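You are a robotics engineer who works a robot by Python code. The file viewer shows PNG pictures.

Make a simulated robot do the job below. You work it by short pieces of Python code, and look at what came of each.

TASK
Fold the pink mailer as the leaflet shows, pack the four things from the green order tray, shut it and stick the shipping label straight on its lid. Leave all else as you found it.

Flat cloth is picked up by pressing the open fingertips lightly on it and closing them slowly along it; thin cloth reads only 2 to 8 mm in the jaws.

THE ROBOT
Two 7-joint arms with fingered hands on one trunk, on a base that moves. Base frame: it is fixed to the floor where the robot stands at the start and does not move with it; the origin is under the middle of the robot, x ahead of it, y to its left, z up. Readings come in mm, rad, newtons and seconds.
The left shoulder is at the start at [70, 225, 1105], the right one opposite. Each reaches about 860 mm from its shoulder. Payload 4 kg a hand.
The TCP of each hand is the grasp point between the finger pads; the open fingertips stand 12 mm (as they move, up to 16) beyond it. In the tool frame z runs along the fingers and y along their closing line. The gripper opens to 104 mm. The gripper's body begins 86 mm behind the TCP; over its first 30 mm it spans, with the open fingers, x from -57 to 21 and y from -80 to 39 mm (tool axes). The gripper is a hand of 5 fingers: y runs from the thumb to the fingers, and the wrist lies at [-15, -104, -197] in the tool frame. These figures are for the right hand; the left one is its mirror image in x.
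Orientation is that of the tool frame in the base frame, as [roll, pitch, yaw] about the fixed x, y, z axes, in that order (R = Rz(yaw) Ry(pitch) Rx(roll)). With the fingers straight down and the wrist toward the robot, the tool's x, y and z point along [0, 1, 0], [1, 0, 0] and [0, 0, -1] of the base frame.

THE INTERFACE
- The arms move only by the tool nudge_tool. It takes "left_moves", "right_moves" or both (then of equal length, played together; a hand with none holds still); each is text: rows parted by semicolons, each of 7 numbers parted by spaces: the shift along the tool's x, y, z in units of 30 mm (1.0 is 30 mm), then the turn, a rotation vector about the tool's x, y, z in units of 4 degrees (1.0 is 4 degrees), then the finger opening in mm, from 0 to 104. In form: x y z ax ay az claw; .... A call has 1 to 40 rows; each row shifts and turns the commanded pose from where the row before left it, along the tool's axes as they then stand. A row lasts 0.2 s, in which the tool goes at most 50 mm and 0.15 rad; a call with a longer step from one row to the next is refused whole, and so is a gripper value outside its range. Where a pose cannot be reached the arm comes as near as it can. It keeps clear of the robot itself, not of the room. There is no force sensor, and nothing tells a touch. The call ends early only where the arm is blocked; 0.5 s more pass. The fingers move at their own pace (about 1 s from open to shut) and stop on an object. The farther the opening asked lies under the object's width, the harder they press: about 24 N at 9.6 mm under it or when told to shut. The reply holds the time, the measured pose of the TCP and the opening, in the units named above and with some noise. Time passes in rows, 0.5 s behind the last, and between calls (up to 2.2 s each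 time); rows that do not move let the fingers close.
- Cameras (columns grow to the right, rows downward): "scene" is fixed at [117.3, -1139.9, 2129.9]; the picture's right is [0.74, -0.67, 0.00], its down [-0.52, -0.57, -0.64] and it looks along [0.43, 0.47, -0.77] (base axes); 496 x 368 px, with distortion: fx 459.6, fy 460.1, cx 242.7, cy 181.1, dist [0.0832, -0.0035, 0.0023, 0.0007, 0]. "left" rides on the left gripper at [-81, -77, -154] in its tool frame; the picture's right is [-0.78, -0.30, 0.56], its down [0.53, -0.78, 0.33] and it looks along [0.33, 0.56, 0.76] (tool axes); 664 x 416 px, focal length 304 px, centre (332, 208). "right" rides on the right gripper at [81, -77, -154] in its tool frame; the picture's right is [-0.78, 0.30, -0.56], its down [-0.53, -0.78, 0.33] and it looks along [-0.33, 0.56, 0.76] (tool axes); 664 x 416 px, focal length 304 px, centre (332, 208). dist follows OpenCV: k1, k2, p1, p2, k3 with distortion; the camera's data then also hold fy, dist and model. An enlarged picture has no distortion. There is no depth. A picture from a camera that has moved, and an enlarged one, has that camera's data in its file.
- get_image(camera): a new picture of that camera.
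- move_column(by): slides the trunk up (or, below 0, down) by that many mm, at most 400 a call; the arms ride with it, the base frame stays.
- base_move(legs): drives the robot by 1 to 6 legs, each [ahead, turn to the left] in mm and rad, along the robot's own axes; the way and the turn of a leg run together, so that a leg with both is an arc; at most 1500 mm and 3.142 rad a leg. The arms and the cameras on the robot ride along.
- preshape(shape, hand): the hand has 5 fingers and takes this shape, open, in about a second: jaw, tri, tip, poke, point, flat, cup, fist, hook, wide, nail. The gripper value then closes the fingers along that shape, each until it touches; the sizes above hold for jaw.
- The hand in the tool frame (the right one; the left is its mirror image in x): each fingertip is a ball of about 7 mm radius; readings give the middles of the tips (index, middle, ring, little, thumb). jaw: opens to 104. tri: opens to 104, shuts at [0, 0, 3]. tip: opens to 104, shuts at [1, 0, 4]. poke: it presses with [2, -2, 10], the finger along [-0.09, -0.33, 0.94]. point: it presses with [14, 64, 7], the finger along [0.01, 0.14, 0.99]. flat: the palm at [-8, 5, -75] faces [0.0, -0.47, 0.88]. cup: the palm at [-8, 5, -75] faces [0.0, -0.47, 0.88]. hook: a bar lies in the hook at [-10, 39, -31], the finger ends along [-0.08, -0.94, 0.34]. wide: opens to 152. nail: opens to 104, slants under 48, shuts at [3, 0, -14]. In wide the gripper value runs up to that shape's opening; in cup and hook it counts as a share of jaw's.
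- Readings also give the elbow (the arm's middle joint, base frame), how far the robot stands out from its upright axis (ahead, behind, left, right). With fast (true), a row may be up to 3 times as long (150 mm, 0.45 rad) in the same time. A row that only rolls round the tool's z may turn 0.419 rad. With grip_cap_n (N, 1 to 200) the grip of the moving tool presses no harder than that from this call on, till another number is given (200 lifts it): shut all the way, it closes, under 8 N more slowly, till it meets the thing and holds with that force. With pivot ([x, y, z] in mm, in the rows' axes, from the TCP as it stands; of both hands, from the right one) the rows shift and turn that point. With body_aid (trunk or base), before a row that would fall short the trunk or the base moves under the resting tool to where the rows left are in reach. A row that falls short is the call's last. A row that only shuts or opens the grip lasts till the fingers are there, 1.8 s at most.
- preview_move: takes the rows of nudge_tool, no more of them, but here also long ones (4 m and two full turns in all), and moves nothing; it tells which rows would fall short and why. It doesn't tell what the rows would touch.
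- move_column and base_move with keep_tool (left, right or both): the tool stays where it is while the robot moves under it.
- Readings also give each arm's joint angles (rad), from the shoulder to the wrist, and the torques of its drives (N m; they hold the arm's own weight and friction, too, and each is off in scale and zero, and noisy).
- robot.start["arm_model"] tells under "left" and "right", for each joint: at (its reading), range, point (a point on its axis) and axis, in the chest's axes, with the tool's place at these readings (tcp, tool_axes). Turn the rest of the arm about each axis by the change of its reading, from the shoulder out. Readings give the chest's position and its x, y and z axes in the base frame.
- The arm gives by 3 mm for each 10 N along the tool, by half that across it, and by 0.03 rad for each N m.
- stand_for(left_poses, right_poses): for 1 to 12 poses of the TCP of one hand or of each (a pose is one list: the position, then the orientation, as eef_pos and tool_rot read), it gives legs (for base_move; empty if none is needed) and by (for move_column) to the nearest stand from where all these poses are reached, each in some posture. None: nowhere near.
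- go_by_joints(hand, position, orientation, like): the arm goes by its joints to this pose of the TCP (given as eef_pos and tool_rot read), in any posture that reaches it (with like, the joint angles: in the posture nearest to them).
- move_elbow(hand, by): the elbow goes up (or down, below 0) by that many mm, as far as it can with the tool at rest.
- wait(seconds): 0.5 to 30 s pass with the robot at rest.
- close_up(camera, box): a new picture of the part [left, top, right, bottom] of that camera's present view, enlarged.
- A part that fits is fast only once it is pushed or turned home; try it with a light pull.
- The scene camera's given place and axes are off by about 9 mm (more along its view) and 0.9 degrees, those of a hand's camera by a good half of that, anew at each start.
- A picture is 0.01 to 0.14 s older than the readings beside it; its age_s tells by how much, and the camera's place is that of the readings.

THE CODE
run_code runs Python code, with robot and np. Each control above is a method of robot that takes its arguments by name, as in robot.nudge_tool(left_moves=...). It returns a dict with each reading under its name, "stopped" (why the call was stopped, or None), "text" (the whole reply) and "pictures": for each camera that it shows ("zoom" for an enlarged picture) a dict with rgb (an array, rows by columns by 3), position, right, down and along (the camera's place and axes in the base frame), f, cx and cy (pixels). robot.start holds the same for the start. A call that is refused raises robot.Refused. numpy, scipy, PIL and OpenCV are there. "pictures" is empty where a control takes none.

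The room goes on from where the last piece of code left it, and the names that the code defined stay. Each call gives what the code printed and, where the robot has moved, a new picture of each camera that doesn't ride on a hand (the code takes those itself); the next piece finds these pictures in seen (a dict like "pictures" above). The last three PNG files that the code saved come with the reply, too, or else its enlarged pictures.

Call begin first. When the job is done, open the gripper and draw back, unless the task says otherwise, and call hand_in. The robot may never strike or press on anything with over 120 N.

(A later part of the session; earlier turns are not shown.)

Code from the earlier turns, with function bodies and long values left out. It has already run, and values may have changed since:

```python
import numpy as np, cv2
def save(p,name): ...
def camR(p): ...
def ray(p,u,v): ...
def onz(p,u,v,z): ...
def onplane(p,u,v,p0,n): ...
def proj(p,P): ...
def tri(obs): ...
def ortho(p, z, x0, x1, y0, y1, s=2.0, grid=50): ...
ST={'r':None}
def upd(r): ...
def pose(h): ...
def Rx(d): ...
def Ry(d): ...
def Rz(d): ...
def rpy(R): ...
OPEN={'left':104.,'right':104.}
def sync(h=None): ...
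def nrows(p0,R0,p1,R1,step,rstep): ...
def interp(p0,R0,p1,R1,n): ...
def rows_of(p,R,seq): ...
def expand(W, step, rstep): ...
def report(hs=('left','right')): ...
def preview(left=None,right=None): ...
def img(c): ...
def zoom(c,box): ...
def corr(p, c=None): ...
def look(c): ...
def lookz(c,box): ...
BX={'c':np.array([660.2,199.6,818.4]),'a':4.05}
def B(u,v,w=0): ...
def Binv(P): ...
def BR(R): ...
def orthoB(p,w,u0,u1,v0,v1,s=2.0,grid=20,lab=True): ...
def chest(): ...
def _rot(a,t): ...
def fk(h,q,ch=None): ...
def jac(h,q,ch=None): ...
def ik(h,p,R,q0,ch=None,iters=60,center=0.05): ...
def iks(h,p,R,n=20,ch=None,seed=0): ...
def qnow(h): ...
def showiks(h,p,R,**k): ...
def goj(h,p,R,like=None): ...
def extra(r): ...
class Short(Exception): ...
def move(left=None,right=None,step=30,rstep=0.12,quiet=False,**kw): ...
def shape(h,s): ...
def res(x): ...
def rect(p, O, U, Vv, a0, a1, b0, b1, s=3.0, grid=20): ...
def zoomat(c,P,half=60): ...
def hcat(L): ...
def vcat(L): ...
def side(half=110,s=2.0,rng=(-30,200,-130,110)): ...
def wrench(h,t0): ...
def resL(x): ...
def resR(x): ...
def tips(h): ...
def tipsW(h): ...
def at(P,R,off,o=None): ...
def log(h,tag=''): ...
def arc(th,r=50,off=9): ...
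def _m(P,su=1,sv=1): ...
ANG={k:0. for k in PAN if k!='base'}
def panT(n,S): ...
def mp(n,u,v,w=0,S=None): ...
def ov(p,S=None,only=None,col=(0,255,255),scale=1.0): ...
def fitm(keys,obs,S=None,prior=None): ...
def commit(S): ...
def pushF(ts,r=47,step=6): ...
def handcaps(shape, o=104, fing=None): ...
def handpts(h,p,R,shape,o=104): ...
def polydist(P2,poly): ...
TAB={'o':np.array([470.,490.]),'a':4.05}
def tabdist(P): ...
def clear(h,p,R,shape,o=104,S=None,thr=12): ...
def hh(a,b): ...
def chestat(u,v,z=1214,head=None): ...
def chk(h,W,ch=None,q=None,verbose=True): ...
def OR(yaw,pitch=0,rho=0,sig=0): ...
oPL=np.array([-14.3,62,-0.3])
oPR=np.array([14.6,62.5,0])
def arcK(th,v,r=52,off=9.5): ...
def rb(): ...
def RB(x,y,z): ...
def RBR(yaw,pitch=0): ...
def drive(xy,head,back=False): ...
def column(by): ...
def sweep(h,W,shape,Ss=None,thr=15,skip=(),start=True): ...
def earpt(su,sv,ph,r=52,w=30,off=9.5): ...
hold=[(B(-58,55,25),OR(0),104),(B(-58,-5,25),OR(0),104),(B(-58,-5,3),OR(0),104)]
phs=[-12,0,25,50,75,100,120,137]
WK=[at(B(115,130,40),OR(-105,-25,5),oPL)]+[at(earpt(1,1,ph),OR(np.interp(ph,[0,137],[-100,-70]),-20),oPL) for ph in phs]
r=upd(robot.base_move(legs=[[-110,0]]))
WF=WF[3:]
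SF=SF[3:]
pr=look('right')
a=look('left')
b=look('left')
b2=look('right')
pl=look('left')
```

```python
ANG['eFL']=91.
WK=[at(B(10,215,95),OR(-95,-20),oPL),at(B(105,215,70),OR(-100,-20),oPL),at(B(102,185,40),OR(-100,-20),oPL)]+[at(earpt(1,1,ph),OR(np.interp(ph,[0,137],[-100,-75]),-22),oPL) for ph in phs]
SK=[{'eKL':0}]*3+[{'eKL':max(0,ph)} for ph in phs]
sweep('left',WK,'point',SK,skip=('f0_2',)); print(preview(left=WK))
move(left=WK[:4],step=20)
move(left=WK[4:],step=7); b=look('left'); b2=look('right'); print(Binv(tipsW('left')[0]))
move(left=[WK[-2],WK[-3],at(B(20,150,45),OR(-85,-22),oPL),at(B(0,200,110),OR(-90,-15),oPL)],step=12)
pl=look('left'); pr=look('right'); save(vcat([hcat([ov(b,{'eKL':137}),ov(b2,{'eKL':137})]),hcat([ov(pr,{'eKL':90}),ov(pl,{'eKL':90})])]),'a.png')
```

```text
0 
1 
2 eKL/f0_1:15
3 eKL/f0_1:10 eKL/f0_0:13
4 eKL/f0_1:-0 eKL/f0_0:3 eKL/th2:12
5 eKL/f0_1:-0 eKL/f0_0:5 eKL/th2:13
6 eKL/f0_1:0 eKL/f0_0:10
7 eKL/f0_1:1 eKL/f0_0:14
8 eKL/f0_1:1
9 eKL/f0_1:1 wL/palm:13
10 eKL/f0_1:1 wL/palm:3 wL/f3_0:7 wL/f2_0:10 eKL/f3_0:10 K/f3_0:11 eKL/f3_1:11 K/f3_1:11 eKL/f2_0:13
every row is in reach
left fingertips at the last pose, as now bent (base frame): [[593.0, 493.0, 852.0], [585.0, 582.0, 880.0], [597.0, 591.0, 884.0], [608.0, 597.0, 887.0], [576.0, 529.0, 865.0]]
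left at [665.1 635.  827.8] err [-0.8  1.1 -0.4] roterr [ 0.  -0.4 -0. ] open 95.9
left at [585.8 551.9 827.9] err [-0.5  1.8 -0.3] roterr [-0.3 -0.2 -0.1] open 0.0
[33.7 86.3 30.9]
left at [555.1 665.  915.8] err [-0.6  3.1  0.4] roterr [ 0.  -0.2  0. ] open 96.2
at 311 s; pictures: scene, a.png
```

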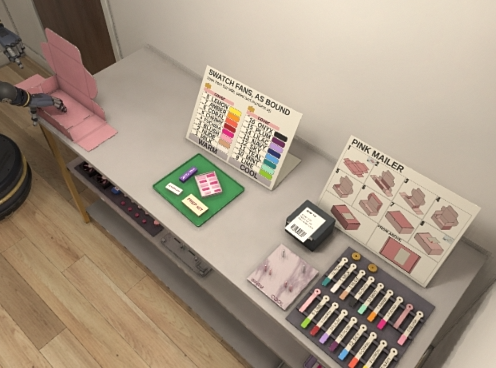

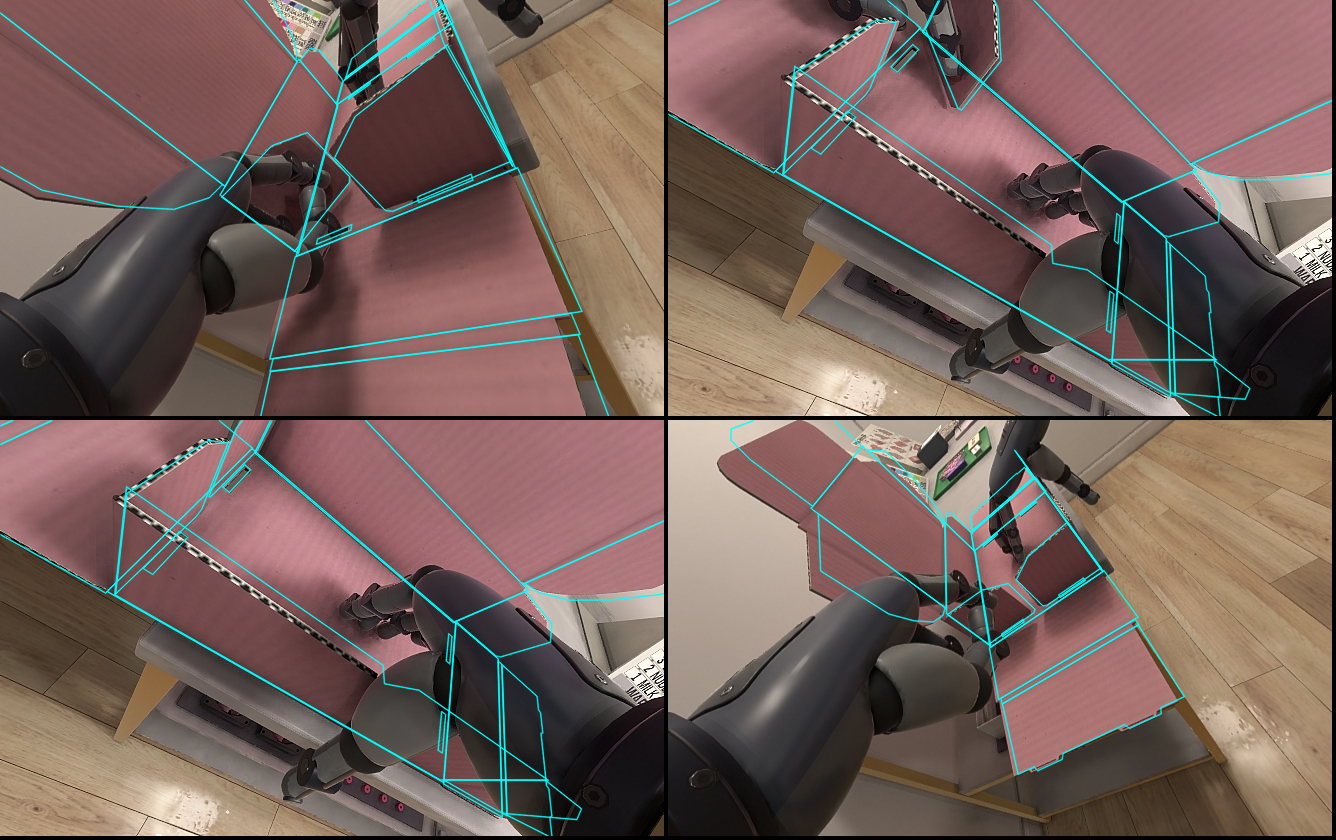

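```python
ANG.update(eKL=90.,K=85.,F=87.5)
move(right=[(B(-58,-5,110),OR(0),104),(B(-130,60,170),OR(-15),104)],left=[at(B(0,220,130),OR(-88,-12),oPL),at(B(-20,260,190),OR(-75,-5),oPL)],step=20)
column(200)
move(left=[(RB(470,220,1170),RBR(-15))],right=[(RB(470,-220,1170),RBR(15))]); print(ST['r']['left_elbow'],ST['r']['right_elbow'])
drive(B(-545,0),BX['a'])
```

```text
left at [ 510.1  723.3 1005.5] err [-3.   1.9 -0.5] roterr [-0.1 -0.1 -0. ] open 96.2
right at [430.1 449.8 991.8] err [-2.1  1.2  0.1] roterr [ 0.   0.2 -0.2] open 103.3
chest [187.8, 1016.1, 1304.9]
left at [ 658.8  793.1 1172. ] err [ 0.5 -0.5  2. ] roterr [ 0.2 -0.1  0.2] open 96.2
right at [ 318.4  514.4 1170.7] err [0.1 0.1 0.7] roterr [ 0.1 -0.3  0. ] open 103.3
[718.8, 1193.2, 1377.3] [-86.1, 538.1, 1399.1]
None [19.9, 358.7, 0.118] [549.0, 270.0, 593.0, 589.0]
at 330 s; pictures: scene
```

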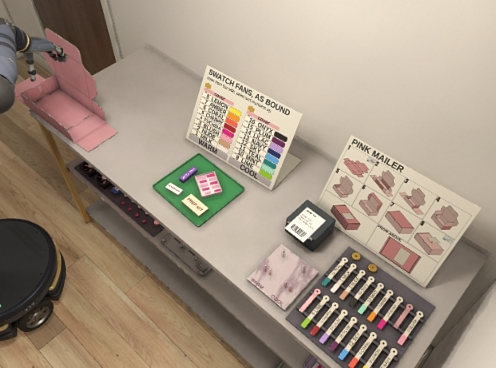

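```python
column(-150)
shape('left','jaw'); shape('right','point'); OPEN['right']=0
move(left=[(B(-58,5,130),OR(0),104)],right=[at(B(-100,-168,110),OR(80,-12),oPR)])
pl=look('left'); pr=look('right'); save(hcat([ov(pl),ov(pr)]),'a.png')
WF=[at(earpt(-1,-1,ph),OR(np.interp(ph,[0,137],[70,100]),np.interp(ph,[0,50],[-12,-20])),oPR) for ph in phs]
SF=[{'eFR':max(0,ph)} for ph in phs]
sweep('right',WF,'point',SF,skip=('f0_2',))
WK=[at(B(10,-215,95),OR(95,-20),oPR),at(B(105,-215,70),OR(100,-20),oPR),at(B(102,-185,40),OR(100,-20),oPR)]+[at(earpt(1,-1,ph),OR(np.interp(ph,[0,137],[100,75]),-22),oPR) for ph in phs]
chk('right',WF+WK); print(preview(right=WF+WK))
```

```text
chest [21.0, 359.5, 1156.8]
left jaw 94.3 [[-5.9, 54.2, 3.9], [8.3, 49.7, 5.1], [27.1, 50.1, 1.3], [42.0, 48.1, -15.1], [-1.9, -51.0, 4.2]]
right point 0.0 [[14.1, 64.4, 0.0], [-9.0, -8.0, -51.5], [-24.7, -10.3, -59.7], [-36.0, -10.3, -60.9], [19.5, 34.1, -28.0]]
left at [510.  402.1 949.8] err [ 0.7  1.  -1.9] roterr [ 0.1  0.1 -0.2] open 102.7
right at [496.4 163.3 918.5] err [ 1.5  0.6 -0.2] roterr [ 0.3  0.  -0.2] open 0.0
0 eFR/f0_1:8 eFR/f0_0:10 eFR/f1_0:11 eFR/f1_1:12
1 eFR/f0_1:-3 eFR/f0_0:0 eFR/f1_0:13 eFR/f1_1:13
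2 eFR/f0_1:-3 eFR/f0_0:1 eFR/f1_0:13 eFR/f1_1:14
3 eFR/f0_1:-2 eFR/f0_0:7
4 eFR/f0_1:-0 eFR/f0_0:13
5 eFR/f0_1:1
6 eFR/f0_1:2
7 eFR/f0_1:3
   [0.96, 1.34, -1.35, 1.93, 2.07, -0.65, -1.07] e 0.0 m 0.59 elbowB [-388. -526.  287.]
   [0.74, 1.3, -1.08, 1.88, 2.01, -0.73, -1.04] e 0.0 m 0.63 elbowB [-389. -522.  265.]
   [0.52, 1.1, -0.7, 1.7, 1.98, -0.99, -1.18] e 0.0 m 0.81 elbowB [-376. -498.  205.]
   [0.5, 0.89, -0.52, 1.52, 1.91, -1.22, -1.27] e 0.0 m 0.78 elbowB [-351. -458.  155.]
   [0.62, 0.79, -0.59, 1.39, 1.9, -1.32, -1.33] e 0.0 m 0.69 elbowB [-316. -436.  153.]
   [0.74, 0.73, -0.71, 1.3, 1.92, -1.36, -1.39] e 0.0 m 0.64 elbowB [-288. -419.  159.]
   [0.8, 0.69, -0.79, 1.25, 1.95, -1.39, -1.43] e 0.0 m 0.62 elbowB [-271. -407.  165.]
   [0.84, 0.67, -0.84, 1.23, 1.97, -1.41, -1.46] e 0.0 m 0.60 elbowB [-261. -400.  168.]
   [1.07, 0.79, -0.93, 0.94, 2.13, -1.61, -1.59] e 0.0 m 0.40 elbowB [-251. -432.  231.]
   [1.23, 0.51, -0.83, 0.43, 1.87, -1.8, -1.8] e 69.4 m 0.20 elbowB [-187. -353.  252.]
   [1.17, 0.45, -0.75, 0.43, 1.79, -1.76, -1.81] e 64.2 m 0.25 elbowB [-186. -337.  233.]
   [1.14, 0.42, -0.7, 0.43, 1.77, -1.75, -1.82] e 61.0 m 0.26 elbowB [-187. -329.  222.]
   [1.12, 0.43, -0.67, 0.43, 1.75, -1.76, -1.82] e 51.4 m 0.25 elbowB [-189. -331.  219.]
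   [1.21, 0.35, -0.68, 0.14, 1.73, -1.72, -1.96] e 3.1 m 0.11 elbowB [-173. -307.  240.]
   [0.96, 0.59, -0.76, 0.78, 1.96, -1.52, -1.63] e 0.0 m 0.49 elbowB [-232. -379.  187.]
   [0.81, 0.66, -0.68, 1.06, 1.92, -1.39, -1.47] e 0.0 m 0.62 elbowB [-265. -400.  164.]
   [0.71, 0.67, -0.6, 1.23, 1.85, -1.28, -1.33] e 0.0 m 0.72 elbowB [-285. -405.  147.]
   [0.66, 0.66, -0.57, 1.32, 1.78, -1.21, -1.23] e 0.0 m 0.80 elbowB [-293. -401.  136.]
   [0.64, 0.64, -0.55, 1.36, 1.71, -1.16, -1.15] e 0.0 m 0.85 elbowB [-295. -395.  129.]
right hand would fall short: row 10, 11, 12, 13, 14 (row 10: the arm is stretched; short by 54.0 mm and 0.052 rad; another posture of the arm reaches the last pose; with body_aid the robot looks for a place from which the rows are in reach)
right fingertips at the last pose, as now bent (base frame): [[612.0, 321.0, 851.0], [621.0, 232.0, 878.0], [636.0, 225.0, 881.0], [647.0, 222.0, 886.0], [602.0, 283.0, 864.0]]
at 338 s; pictures: scene, a.png
```

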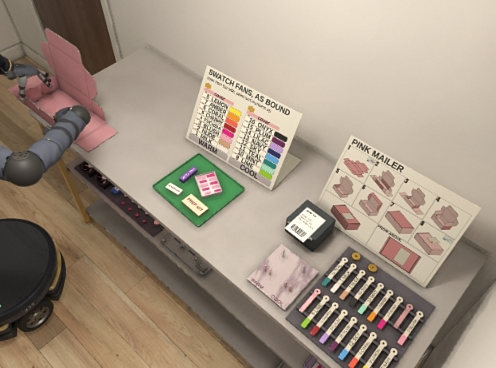

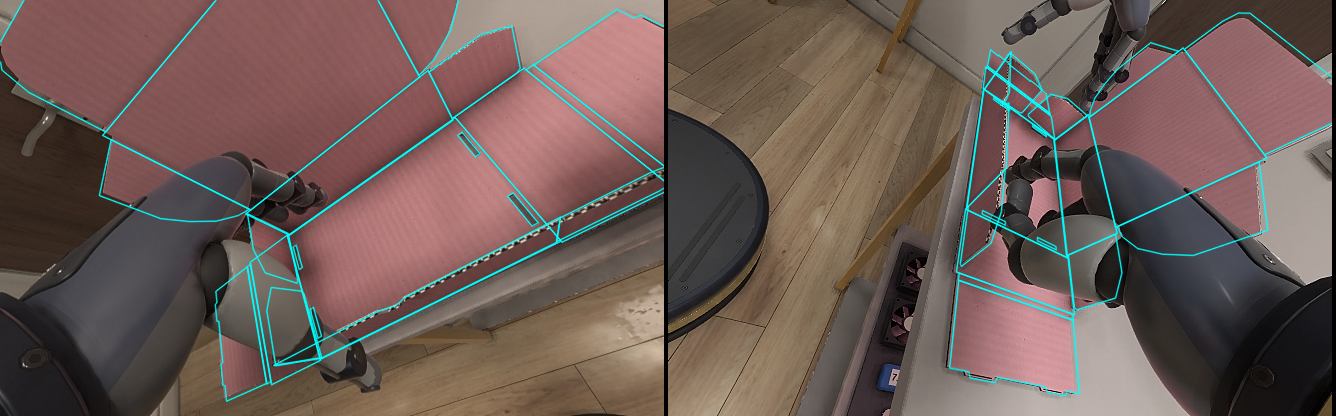

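```python
move(right=[at(B(-110,-230,150),OR(70,-12),oPR)])
move(left=[(B(-79,35,110),OR(0),44),(B(-79,35,52),OR(0),40)],step=12,quiet=True)
move(left=[(None,None,0),None,None],grip_cap_n=15)
g=B(-79,35,52); BX['c']=B(-55,-42,0); BX['a']=4.05
move(left=[(B(-79,35,53),OR(0))],step=6)
move(left=[(None,None,40),None,None],quiet=True); move(left=[(B(-79,35,110),OR(0),40),(B(-58,5,130),OR(0),104)],step=12)
move(right=[at(B(-60,-200,130),OR(70,-12),oPR)])
pl=look('left'); pr=look('right'); save(hcat([ov(pl),ov(pr)]),'a.png'); print(Binv(np.append(TAB['o'],0)))
```

```text
right at [482.3 100.8 959.9] err [2.1 1.6 1.2] roterr [0.1 0.1 0.1] open 0.0
left at [486.7 429.4 872.8] err [ 1.3  0.6 -0.9] roterr [ 0.1  0.1 -0.4] open 0.0
left at [434.9 385.2 873.2] err [-0.8  1.2 -1.5] roterr [ 0.2 -0.1  0.1] open 0.0
left at [459.3 356.  950.7] err [ 0.5  0.5 -1. ] roterr [ 0.1 -0.1 -0. ] open 103.0
right at [470.9  89.5 938.6] err [ 2.4  1.4 -0.1] roterr [ 0.1  0.2 -0.1] open 0.0
[ -37.9  138.4 -821.7]
at 353 s; pictures: scene, a.png
```

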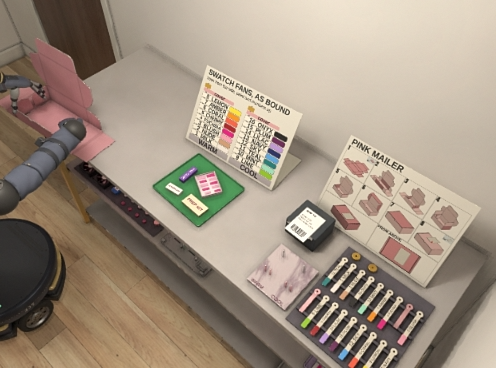

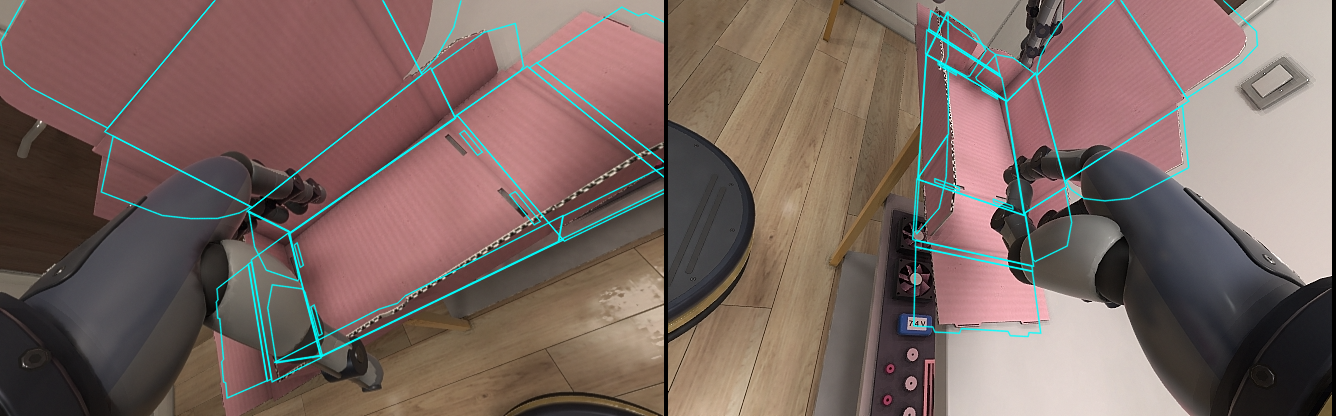

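```python
O=[(pl,'base',(41,-114.5),(456,145)),(pl,'base',(-25,-114.5),(501,190)),(pl,'iR',(72,-272.5),(582,10)),(pl,'eKR',(132,-190.5),(487,32)),(pr,'iR',(72,-272.5),(380,319)),(pr,'iR',(-72,-272.5),(267,322)),(pr,'lid',(299,-109.5),(518,94)),(pl,'lid',(299,109.5),(93,151)),(pr,'eFR',(-132,-190.5),(284,206))]
S=fitm(['du','dv','da','K','F'],O); commit(S)
r=upd(robot.base_move(legs=[[50,0]])); extra(r); sync(); column(-40)
move(left=[(B(-58,5,130),OR(0),104)],right=[at(B(-100,-168,110),OR(75,-12),oPR)])
pl=look('left'); pr=look('right'); save(hcat([ov(pl),ov(pr)]),'a.png'); print(Binv(np.append(TAB['o'],0)))
WF=[at(earpt(-1,-1,ph),OR(np.interp(ph,[0,137],[70,100]),np.interp(ph,[0,50],[-12,-20])),oPR) for ph in phs]
WK=[at(B(10,-215,95),OR(90,-20),oPR),at(B(105,-215,70),OR(95,-20),oPR),at(B(102,-185,40),OR(97,-20),oPR)]+[at(earpt(1,-1,ph),OR(np.interp(ph,[0,137],[97,75]),-22),oPR) for ph in phs]
print(preview(right=WF+WK)); print(preview(left=[(B(-58,5,3),OR(0),104)]))
```

```text
{'du': -3.5, 'dv': 9.0, 'da': 4.9, 'K': 83.5, 'F': 86.5} res mm [-1.2  0.9 -1.6  1.8  2.8  1.6 -0.9 -2.1  2.8 -0.6  0.8  0.  -1.1  0.8 -0.6  0.4 -0.5  2.3]
chest [69.9, 365.3, 1120.4]
left at [455.5 359.4 953.6] err [0.7 0.1 1.9] roterr [ 0.1 -0.2 -0.2] open 103.0
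right at [447.9 118.5 919.2] err [-0.4 -1.   0.5] roterr [-0.1  0.1 -0.1] open 0.0
[ -23.2  131.9 -821.7]
every row is in reach
right fingertips at the last pose, as now bent (base frame): [[560.0, 285.0, 852.0], [574.0, 196.0, 878.0], [590.0, 190.0, 882.0], [602.0, 187.0, 886.0], [552.0, 245.0, 865.0]]
every row is in reach
left fingertips at the last pose, as now bent (base frame): [[512.0, 362.0, 822.0], [512.0, 380.0, 821.0], [509.0, 395.0, 825.0], [502.0, 410.0, 843.0], [397.0, 350.0, 823.0]]
at 357 s; pictures: scene, a.png
```

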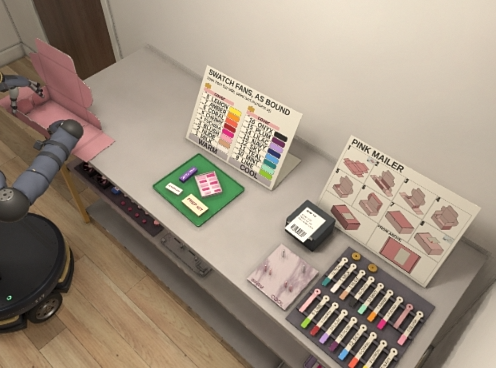

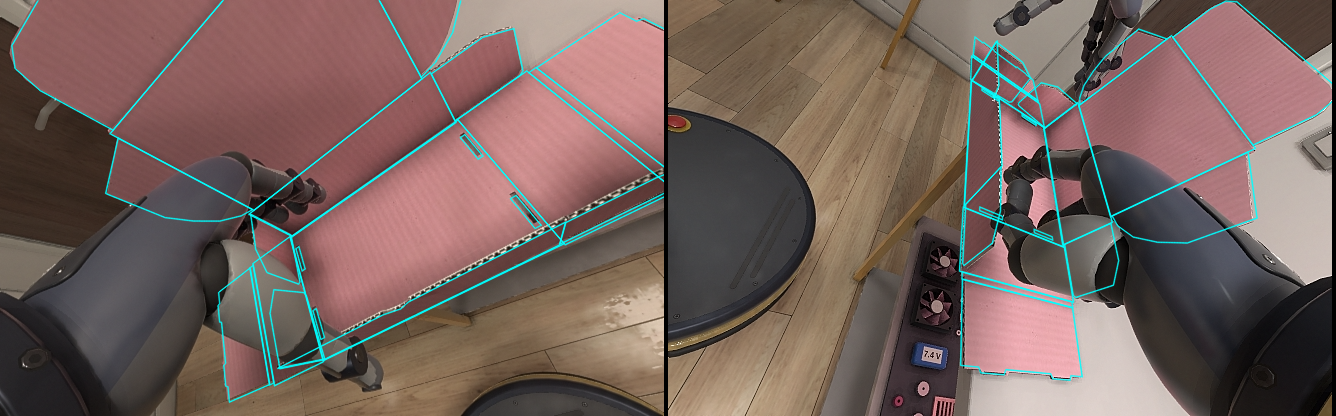

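```python
move(left=[(B(-58,5,20),OR(0),104)],step=15,quiet=True); move(left=[(B(-58,5,3),OR(0),104)],step=4)
move(right=WF[:1],step=15)
move(right=WF[1:],step=7); b=look('right'); b2=look('left'); print(Binv(tipsW('right')[0]))
move(right=[WF[-2],WF[-3],at(B(-20,-150,45),OR(95,-20),oPR),at(B(-20,-185,105),OR(92,-20),oPR)],step=12)
pl=look('left'); pr=look('right'); save(vcat([hcat([ov(b,{'eFR':137}),ov(b2,{'eFR':137})]),hcat([ov(pr,{'eFR':90}),ov(pl,{'eFR':90})])]),'a.png')
```

```text
left at [455.2 358.2 831.2] err [ 0.4 -1.1  6.5] roterr [ 0.3 -1.5 -0.1] open 101.8
right at [445.5 121.8 837.6] err [-0.   1.2 -1.1] roterr [ 0.1 -0.2  0.2] open 0.0
right at [526.2 221.6 830.3] err [ 1.1 -0.2 -0. ] roterr [ 0.1 -0.1  0. ] open 96.2
[-31.8 -86.1  28.1]
right at [547.8 121.8 904.1] err [ 0.4 -0.8 -1.2] roterr [-0.  -0.1  0.3] open 0.1
at 372 s; pictures: scene, a.png
```

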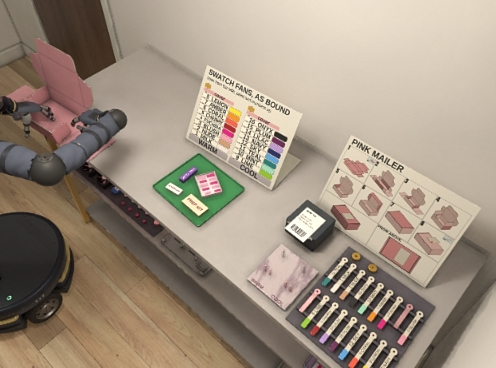

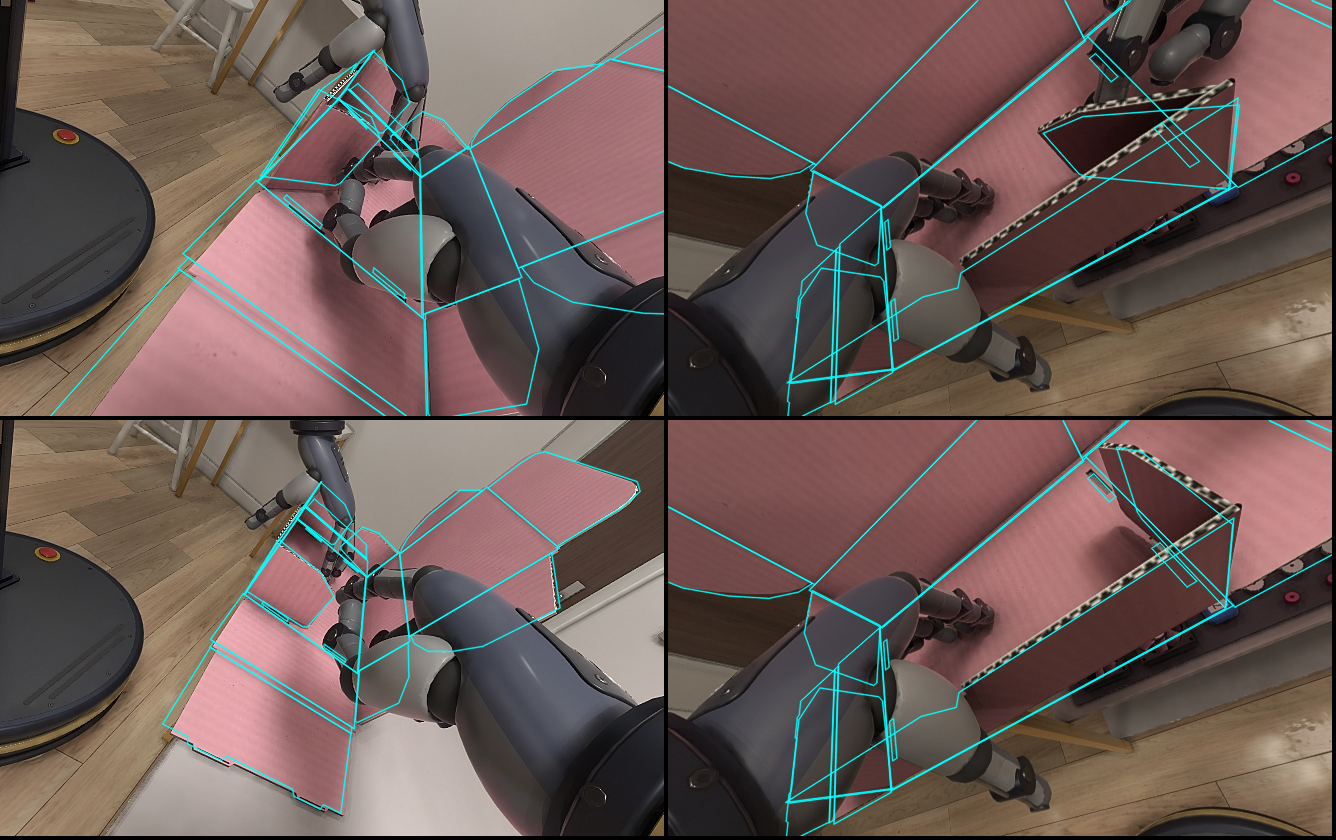

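```python
ANG.update(eFR=94.,F=90.)
ph2=[-15,0,25,50,75,100,120,134]
WK=[at(B(10,-215,95),OR(90,-20),oPR),at(B(108,-215,70),OR(95,-20),oPR),at(B(106,-185,40),OR(97,-20),oPR)]+[at(earpt(1,-1,ph),OR(np.interp(ph,[0,137],[97,75]),-22),oPR) for ph in ph2]
SK=[{'eKR':0}]*3+[{'eKR':max(0,ph)} for ph in ph2]
sweep('right',WK,'point',SK,skip=('f0_2',),thr=8)
move(right=WK[:4],step=20)
move(right=WK[4:],step=7); b=look('right'); b2=look('left'); print(Binv(tipsW('right')[0]))
move(right=[WK[-2],WK[-3],at(B(20,-150,45),OR(85,-22),oPR),at(B(0,-200,110),OR(85,-15),oPR)],step=12)
pl=look('left'); pr=look('right'); save(vcat([hcat([ov(b,{'eKR':134}),ov(b2,{'eKR':134})]),hcat([ov(pr,{'eKR':90}),ov(pl,{'eKR':90})])]),'a.png')
```

```text
0 
1 
2 
3 
4 eKR/f0_1:-4 eKR/f0_0:-2
5 eKR/f0_1:-4 eKR/f0_0:-1
6 eKR/f0_1:-3 eKR/f0_0:5
7 eKR/f0_1:-1
8 eKR/f0_1:2
9 eKR/f0_1:3
10 eKR/f0_1:5
right at [668.6 162.7 825.6] err [ 1.5 -0.7 -2.7] roterr [ 0.  0. -0.] open 0.1
right at [568.2 223.3 827.8] err [ 0.   1.5 -0.5] roterr [ 0.  -0.3  0. ] open 0.1
[ 34.5 -84.6  31. ]
right at [561.7 106.4 916.1] err [-1.  -0.2  0.6] roterr [-0.2 -0.2 -0. ] open 96.1
at 383 s; pictures: scene, a.png
```

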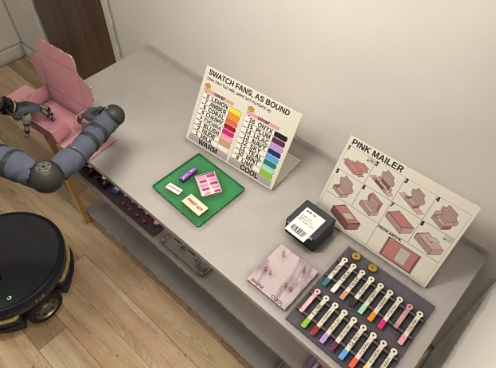

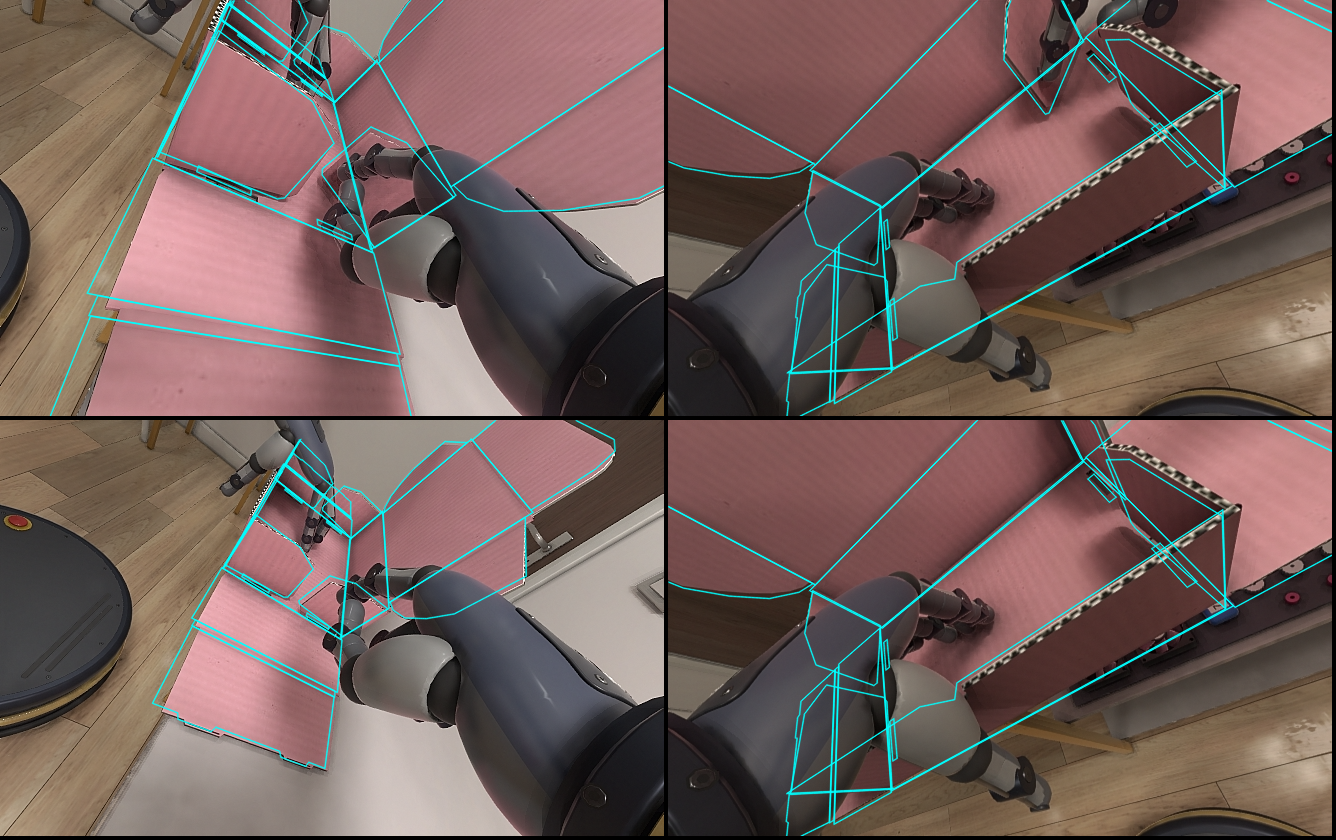

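```python
ANG.update(eKR=90.)
save(orthoB(pr,-2,-120,100,-300,-100,4,20),'a.png')
def arcS(sv,th,u,r=55,off=10):
    t=np.radians(th); return B(u,sv*(121+r*np.cos(t)+off*np.sin(t)),-1+r*np.sin(t)-off*np.cos(t))
pathS=[(-12,-100,(50,-70)),(-12,-65,(50,-70)),(0,-64,(50,-70)),(20,-60,(52,-65)),(40,-40,(58,-55)),(65,-15,(68,-40)),(88,0,(75,-30))]
WS=[at(B(-90,-230,80),OR(60,-30),oPR),at(B(-125,-200,10),OR(50,-55),oPR)]+[at(arcS(-1,th,u),OR(*o),oPR) for th,u,o in pathS]
SS=[{'oR':0}]*2+[{'oR':max(0,p_[0])} for p_ in pathS]
sweep('right',WS,'point',SS); chk('right',WS); print(preview(right=WS))
```

```text
0 
1 
2 
3 table/f3_0:-7 table/f3_1:-5 table/f2_0:-4 table/f2_1:-3 oR/f0_1:5 table/palm:6 oR/f0_2:6 sR/f0_1:6 oR/f0_0:8
4 table/f3_0:-17 table/f3_1:-16 table/f2_0:-6 oR/f0_1:-6 table/f2_1:-6 oR/f0_2:-5 sR/f0_1:-4 iR/f0_1:-2 sR/f0_0:1
5 table/f3_0:-19 table/f3_1:-19 table/f3_2:-13 table/f2_0:-11 table/f2_1:-10 oR/f0_1:-5 oR/f0_2:-4 sR/f0_1:-3 table/f2_2:-3
6 table/f3_1:-24 table/f3_2:-21 table/f2_1:-19 table/f2_2:-18 table/f1_1:-12 table/f1_2:-11 table/f2_0:-8 table/f3_0:-8 table/f1_0:-5
7 table/f1_1:-5 table/f2_1:-5 table/f3_1:-5 table/f1_2:-4 table/f2_2:-4 table/f3_2:-4 oR/f0_1:-1 oR/f0_2:-0 sR/f0_1:2
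8 oR/f0_2:1 oR/f0_1:1 sR/f0_1:4 sR/f0_2:5 iR/f0_1:8 eKR/f0_2:9 iR/f0_2:10 eFR/f0_2:12 eKR/f0_1:13
   [1.6, 1.87, -2.05, 2.0, 2.75, -0.84, -1.76] e 0.0 m 0.12 elbowB [-470. -474.  292.]
   [2.45, 2.57, -2.57, 1.84, 2.39, -1.18, -1.83] e 102.7 m 0.00 elbowB [-545. -340.   84.]
   [2.65, 2.57, -2.57, 1.65, 2.47, -1.31, -2.01] e 269.4 m 0.00 elbowB [-497. -342.   56.]
   [2.75, 2.57, -2.57, 1.62, 2.42, -1.29, -1.96] e 287.8 m 0.00 elbowB [-473. -343.   46.]
   [2.74, 2.57, -2.57, 1.64, 2.43, -1.28, -1.94] e 273.7 m 0.00 elbowB [-474. -342.   47.]
   [2.74, 2.57, -2.57, 1.71, 2.35, -1.24, -1.81] e 228.7 m 0.00 elbowB [-476. -342.   48.]
   [2.84, 2.57, -2.57, 1.77, 2.12, -1.29, -1.54] e 182.1 m 0.00 elbowB [-448. -343.   39.]
   [2.97, 2.57, -2.57, 1.8, 1.83, -1.48, -1.24] e 159.7 m 0.00 elbowB [-415. -345.   34.]
   [0.78, 1.32, -1.15, 1.76, 2.61, -0.85, -1.63] e 0.0 m 0.25 elbowB [-312. -474.  238.]
every row is in reach
right fingertips at the last pose, as now bent (base frame): [[535.0, 232.0, 874.0], [547.0, 142.0, 889.0], [562.0, 135.0, 892.0], [574.0, 131.0, 896.0], [525.0, 192.0, 882.0]]
at 383 s; pictures: scene, a.png
```

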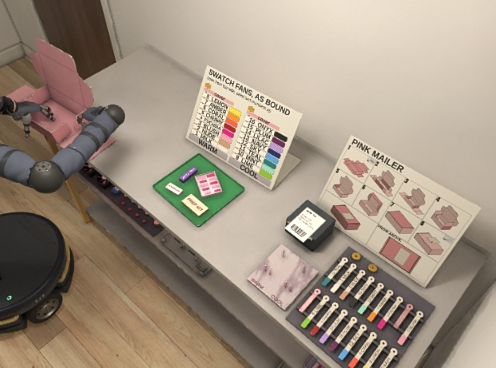

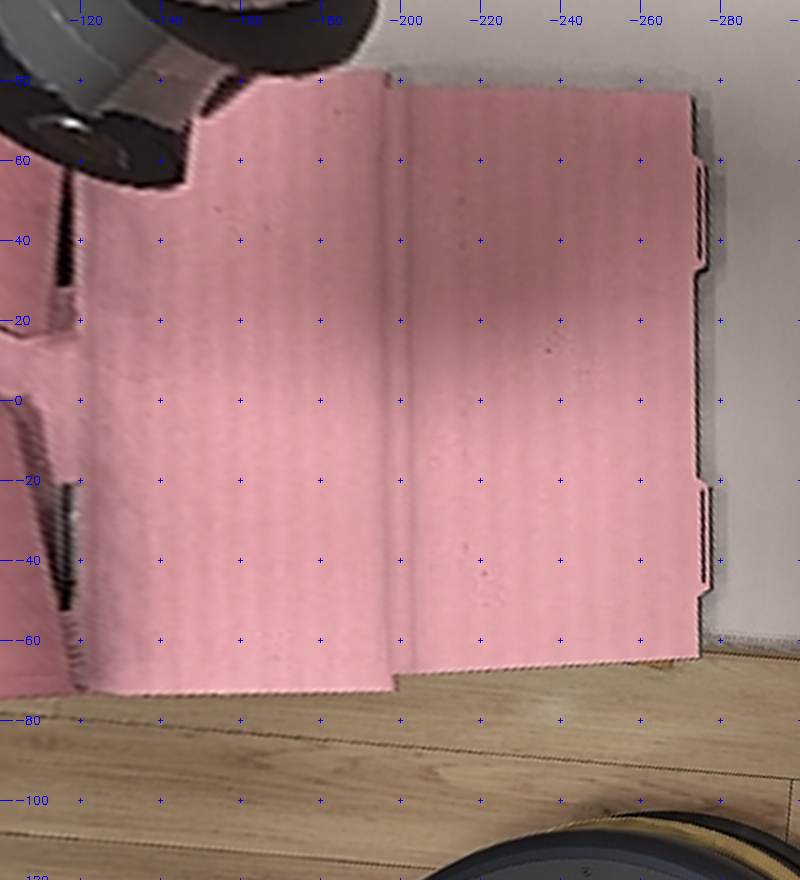

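```python
move(left=[(B(-62,5,30),OR(0),104)],step=8,quiet=True)
W=[at(B(100,-245,60),OR(35),oPR),at(B(100,-245,15),OR(35),oPR)]
sweep('right',W+[at(B(60,-245,3.5),OR(35),oPR)],'point')
move(right=W,step=20)
move(right=[at(B(100,-245,3),OR(35),oPR)],step=4)
move(right=[at(B(58,-245,3),OR(35),oPR)],step=4)
move(right=[at(B(62,-245,8),OR(35),oPR),at(B(62,-245,60),OR(35),oPR),at(B(0,-210,110),OR(70,-12),oPR)],step=15)
move(left=[(B(-58,5,130),OR(0),104)],step=15)
pl=look('left'); pr=look('right'); save(hcat([ov(pl),ov(pr)]),'a.png')
```

```text
0 
1 table/f0_2:10
2 iR/f0_2:-4 table/f0_2:-2 iR/f0_1:7 table/f0_1:9
right at [614.6  83.4 836. ] err [-0.3  0.4 -0.7] roterr [ 0.2  0.1 -0.2] open 96.1
right at [616.1  82.9 825.2] err [ 1.2 -0.1  0.5] roterr [ 0.3  0.1 -0.2] open 96.1
right at [573.6  76.9 825.2] err [0.2 0.4 0.5] roterr [ 0.3 -0.1 -0.3] open 96.1
right at [548.1  93.3 918.6] err [-0.1  0.2 -0.1] roterr [0.  0.1 0. ] open 0.0
left at [454.3 359.  954.8] err [-0.5 -0.3  3.1] roterr [-0.1  0.1 -0. ] open 102.6
at 396 s; pictures: scene, a.png
```

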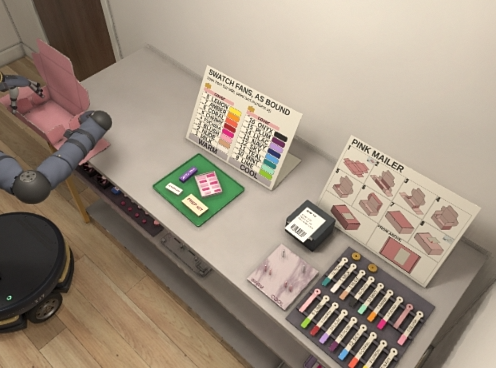

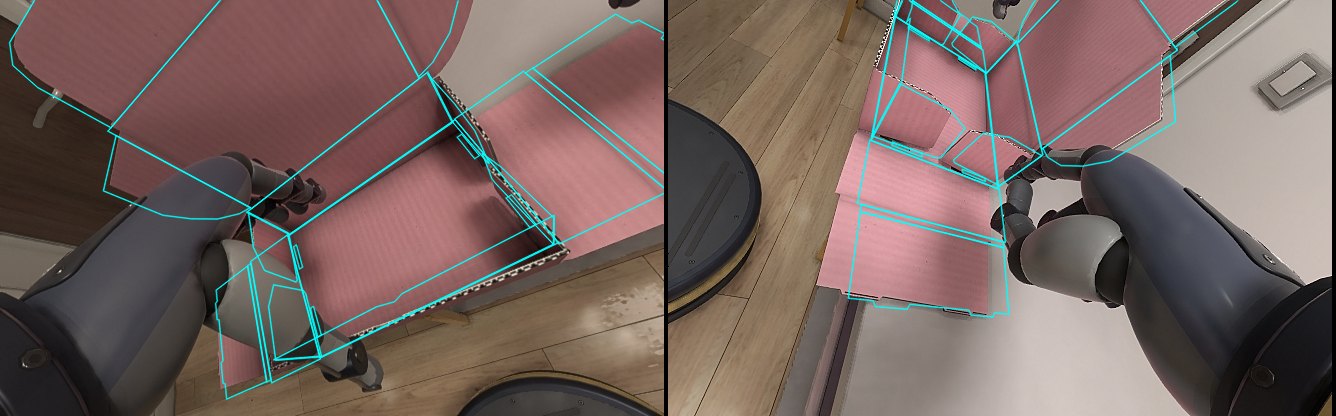

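```python
O=[(pr,'iR',(72,-272.5),(322,313)),(pr,'iR',(-72,-272.5),(149,286)),(pr,'oR',(-78,-194.5),(168,192)),(pr,'lid',(299,-109.5),(493,51)),(pl,'lid',(299,109.5),(113,133)),(pl,'F',(-149.5,-118),(568,253)),(pl,'iR',(72,-272.5),(640,22)),(pl,'K',(150,-118),(441,78))]
S=fitm(['du','dv','da','K','F'],O); commit(S); print(BX, Binv(np.append(TAB['o'],0)))
save(hcat([ov(pl),ov(pr)]),'a.png')
r=upd(robot.base_move(legs=[[-110,0]])); extra(r); sync()
move(left=[(B(-58,5,130),OR(0),104)],right=[at(B(-60,-230,100),OR(45,-20),oPR)])
pathS=[(-12,-100,(25,-70)),(-12,-58,(25,-70)),(0,-57,(25,-70)),(20,-57,(28,-65)),(40,-50,(35,-52)),(60,-30,(50,-35)),(75,-10,(62,-28)),(88,0,(70,-25))]
WS=[at(B(-115,-215,50),OR(35,-40),oPR),at(B(-115,-185,0),OR(27,-62),oPR)]+[at(arcS(-1,th,u),OR(*o),oPR) for th,u,o in pathS]
SS=[{'oR':0}]*2+[{'oR':max(0,p_[0])} for p_ in pathS]
sweep('right',WS,'point',SS); chk('right',WS); print(preview(right=WS))
```

```text
{'du': -8.3, 'dv': 1.0, 'da': -2.8, 'K': 83.5, 'F': 83.8} res mm [-0.1  1.3 -2.1  0.8 -1.4 -0.4  9.9 -8.3 -3.1 -3.1  2.3 -1.7 -1.1  1.2 -2.7 -0.1]
{'c': array([504.5, 363. , 821.7]), 'a': 6.1499999999999995} [ -21.3  130.  -821.7]
left at [445.7 362.4 950.7] err [-0.6  0.6 -1. ] roterr [0.2 0.2 0. ] open 102.6
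right at [443.1  72.  901.4] err [-1.  -1.   1.1] roterr [ 0.2 -0.  -0.2] open 0.0
0 
1 
2 
3 oR/f0_1:5 oR/f0_2:6 oR/f0_0:8 sR/f0_1:9 sR/f0_0:11 iR/f0_1:14 sR/f0_2:14 iR/f0_0:14
4 oR/f0_1:-6 oR/f0_2:-5 sR/f0_1:-1 oR/f0_0:0 sR/f0_0:3 iR/f0_1:5 sR/f0_2:6 iR/f0_0:7 iR/f0_2:12
5 oR/f0_1:-6 oR/f0_2:-5 sR/f0_1:-1 oR/f0_0:0 sR/f0_0:3 iR/f0_1:3 sR/f0_2:4 iR/f0_0:5 iR/f0_2:10
6 oR/f0_1:-5 oR/f0_2:-4 sR/f0_1:-3 sR/f0_0:-2 oR/f0_0:-2 iR/f0_0:-2 iR/f0_1:-1 sR/f0_2:2 iR/f0_2:8
7 oR/f0_1:-4 oR/f0_2:-3 sR/f0_1:-2 iR/f0_0:-1 sR/f0_0:-0 iR/f0_1:-0 sR/f0_2:2 oR/f0_0:2 iR/f0_2:7
8 oR/f0_1:-1 oR/f0_2:-0 sR/f0_1:1 sR/f0_2:2 iR/f0_1:3 iR/f0_0:6 sR/f0_0:7 iR/f0_2:8 oR/f0_0:11
9 oR/f0_2:1 oR/f0_1:1 sR/f0_1:3 sR/f0_2:4 iR/f0_1:8 iR/f0_2:9 eKR/f0_2:9 eKR/f0_1:12 eFR/f0_2:14
   [2.26, 2.23, -2.57, 2.19, 2.28, -0.36, -1.42] e 90.2 m 0.00 elbowB [-607. -446.  160.]
   [2.48, 2.57, -2.57, 2.05, 2.63, -0.56, -2.21] e 323.2 m 0.00 elbowB [-621. -368.   72.]
   [2.57, 2.57, -2.57, 1.97, 2.8, -0.66, -2.5] e 433.6 m 0.00 elbowB [-602. -368.   60.]
   [2.67, 2.57, -2.57, 1.94, 2.71, -0.61, -2.41] e 460.5 m 0.00 elbowB [-576. -368.   47.]
   [2.67, 2.57, -2.57, 1.95, 2.71, -0.6, -2.38] e 444.2 m 0.00 elbowB [-576. -368.   47.]
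   [2.66, 2.57, -2.57, 2.0, 2.52, -0.54, -2.11] e 380.7 m 0.00 elbowB [-578. -368.   48.]
   [2.71, 2.57, -2.57, 2.05, 1.94, -0.59, -1.39] e 279.0 m 0.00 elbowB [-566. -368.   43.]
   [-0.03, 1.17, -0.28, 1.9, 2.23, -0.46, -1.25] e 0.0 m 0.61 elbowB [-453. -479.  162.]
   [0.26, 0.94, -0.24, 1.72, 1.88, -0.98, -1.03] e 0.0 m 0.79 elbowB [-397. -440.  109.]
   [0.45, 0.84, -0.3, 1.59, 1.83, -1.2, -1.06] e 0.0 m 0.81 elbowB [-352. -418.  102.]
right hand would fall short: row 1, 2, 3, 4, 5, 6, 7, 8, 9, 10 (row 1: joint 3, 5 at its end (1 is at the shoulder); short by 14.0 mm and 0.052 rad; another posture of the arm reaches the last pose; with body_aid the robot looks for a place from which the rows are in reach)
right fingertips at the last pose, as now bent (base frame): [[518.0, 231.0, 877.0], [520.0, 140.0, 899.0], [534.0, 132.0, 902.0], [545.0, 127.0, 907.0], [505.0, 192.0, 888.0]]
at 399 s; pictures: scene, a.png
```

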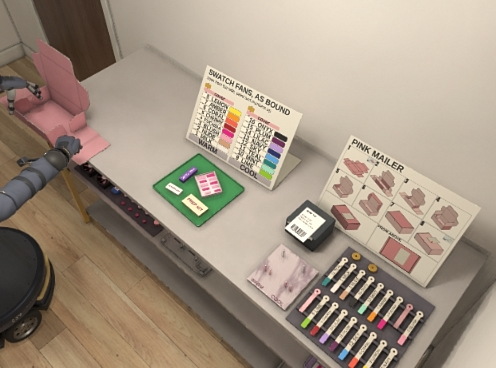

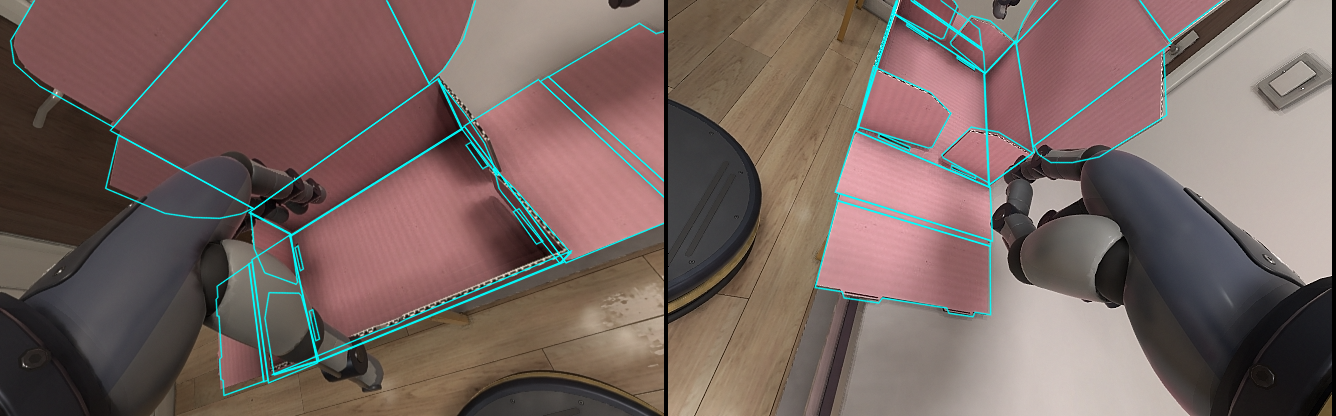

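```python
showiks('right',WS[3][0],WS[3][1])
chk('right',WS[::-1],q=np.array([0.45,0.7,-0.4,1.6,1.5,-1.2,-0.8]))
r=upd(robot.move_elbow(hand='right',by=-140)); extra(r); print(qnow('right'),Binv(r['right_elbow'])); report(['right'])
print(preview(right=WS))
```

```text
[-0.2, 0.81, -0.55, 1.61, 0.68, 0.84, -0.05] margin 0.91 elbow [ 52. -98. 884.]
   [-0.3, 0.08, 0.3, 1.61, -0.8, 0.89, 0.99] margin 0.48 elbow [-19.  94. 798.]
   [-0.25, -0.04, 0.44, 1.61, 2.15, -1.0, -2.04] margin 0.36 elbow [ -9. 133. 794.]
   [0.42, 1.04, -1.5, 1.61, -1.88, -1.22, 2.79] margin 0.21 elbow [ 163. -128.  951.]
   [0.44, 0.82, -0.27, 1.59, 1.8, -1.22, -1.05] e 0.0 m 0.78 elbowB [-352. -413.   97.]
   [0.23, 0.82, -0.11, 1.72, 1.76, -1.1, -0.99] e 0.0 m 0.79 elbowB [-397. -417.   80.]
   [-0.09, 0.71, 0.13, 1.9, 1.68, -0.92, -0.97] e 0.0 m 0.61 elbowB [-471. -395.   47.]
   [-0.3, 0.27, 0.35, 1.94, 1.76, -0.83, -1.35] e 0.0 m 0.57 elbowB [-546. -273.  -11.]
   [-0.3, 0.05, 0.4, 1.78, 2.05, -0.9, -1.81] e 0.0 m 0.45 elbowB [-549. -204.  -24.]
   [-0.26, -0.02, 0.43, 1.65, 2.16, -0.97, -2.01] e 0.0 m 0.38 elbowB [-538. -179.  -27.]
   [-0.26, -0.03, 0.43, 1.61, 2.17, -0.99, -2.05] e 0.0 m 0.37 elbowB [-536. -176.  -28.]
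   [-0.37, -0.05, 0.45, 1.68, 2.21, -1.03, -2.07] e 0.0 m 0.35 elbowB [-573. -170.  -18.]
   [-0.47, 0.02, 0.46, 1.89, 2.07, -0.93, -1.81] e 0.0 m 0.43 elbowB [-604. -196.   -6.]
   [-0.45, 0.3, 0.62, 2.18, 1.6, -1.06, -1.02] e 0.0 m 0.34 elbowB [-589. -288.    8.]
NOTE: right hand out of reach, approached as far as the arm can: row 1
[ 2.5  1.8 -2.6  2.1  1.9 -0.7 -0.7] [-495.7 -500.5  236. ]
right at [442.9  71.9 901.2] err [-1.2 -1.1  0.9] roterr [ 0.1 -0.  -0. ] open 0.0
right hand would fall short: row 1, 2, 3, 4, 5, 6, 7, 8, 9, 10 (row 1: joint 3 at its end (1 is at the shoulder); short by 16.0 mm and 0.07 rad; another posture of the arm reaches the last pose; with body_aid the robot looks for a place from which the rows are in reach)
right fingertips at the last pose, as now bent (base frame): [[518.0, 231.0, 877.0], [520.0, 140.0, 899.0], [534.0, 132.0, 902.0], [545.0, 127.0, 907.0], [505.0, 192.0, 888.0]]
at 402 s; pictures: scene
```

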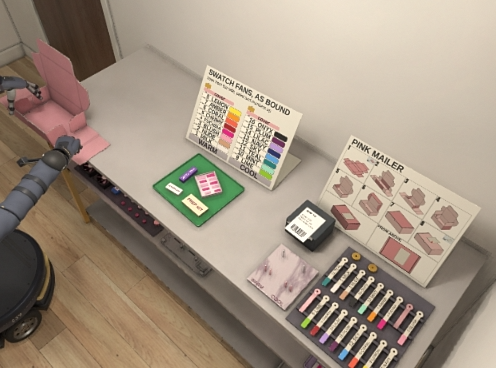

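```python
move(right=[(B(-60,-330,200),OR(35,-15))]); print(qnow('right'))
p=B(-60,-350,200); R=OR(35,-15)
q,e,m,P=ik('right',p,R,[0.5,0.7,-0.4,1.9,1.2,-1.2,-0.3],center=0); print(q,e,m,Binv(P[3]))
q0=qnow('right')
for t in np.linspace(0,1,7):
    pp,RR,P,_=fk('right',q0+(q-q0)*t); print(Binv(pp).round(0),Binv(P[3]).round(0))
```

```text
right at [ 480.7   26.4 1022.2] err [ 0.5 -2.1  0.5] roterr [0.3 0.1 0.2] open 0.0
[ 2.4  1.7 -2.1  1.9  1.9 -1.  -0.3]
[ 0.1  1.2  0.4  1.9  1.7 -1.3 -0.3] 2.182994095455839e-13 0.622189950996094 [-439.4 -491.6  204.7]
[ -62. -331.  200.] [-468. -507.  285.]
[ -56. -330.  216.] [-454. -507.  304.]
[ -48. -315.  226.] [-432. -505.  308.]
[ -41. -298.  229.] [-412. -502.  295.]
[ -38. -292.  225.] [-403. -499.  268.]
[ -43. -308.  215.] [-411. -495.  235.]
[ -60. -350.  200.] [-439. -492.  205.]
at 403 s; pictures: scene
```

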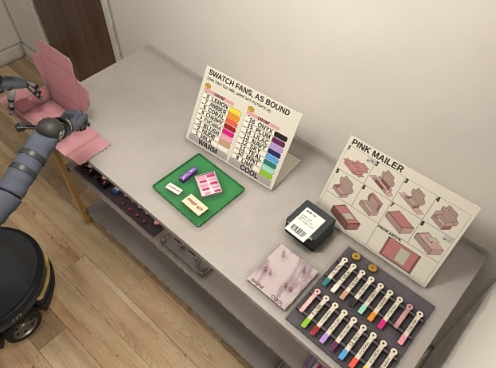

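```python
p=B(-100,-300,130); R=OR(35,-30)
q,e,m,P=ik('right',p,R,[0.1,0.7,0.0,2.0,1.2,-0.9,-0.3],center=0); print(q,e,m,Binv(P[3]))
for t in np.linspace(0,1,7):
    pp,RR,P,_=fk('right',q0+(q-q0)*t); print(Binv(pp).round(0),Binv(P[3]).round(0))
goj('right',p,R,q)
print(preview(right=WS))
```

```text
[-0.4  0.9  0.7  2.2  1.6 -1.  -0.5] 4.0388116955594297e-13 0.3490313672971541 [-523.9 -442.9  111.1]
[ -62. -331.  200.] [-468. -507.  285.]
[ -51. -293.  210.] [-436. -505.  310.]
[ -44. -232.  206.] [-394. -498.  299.]
[ -46. -180.  197.] [-369. -488.  255.]
[ -53. -167.  186.] [-379. -475.  191.]
[ -64. -208.  165.] [-434. -460.  134.]
[-100. -300.  130.] [-524. -443.  111.]
right at [436.9  54.1 951.3] err [-0.3  0.  -0.4] roterr [ 0.  -0.1  0.2] open 0.0
[-0.6, 1.05, 0.74, 2.17, 1.76, -0.78, -0.54] [19.8, -161.9, 986.2]
every row is in reach
right fingertips at the last pose, as now bent (base frame): [[520.0, 231.0, 876.0], [521.0, 141.0, 898.0], [535.0, 132.0, 901.0], [546.0, 127.0, 905.0], [506.0, 193.0, 887.0]]
at 409 s; pictures: scene
```

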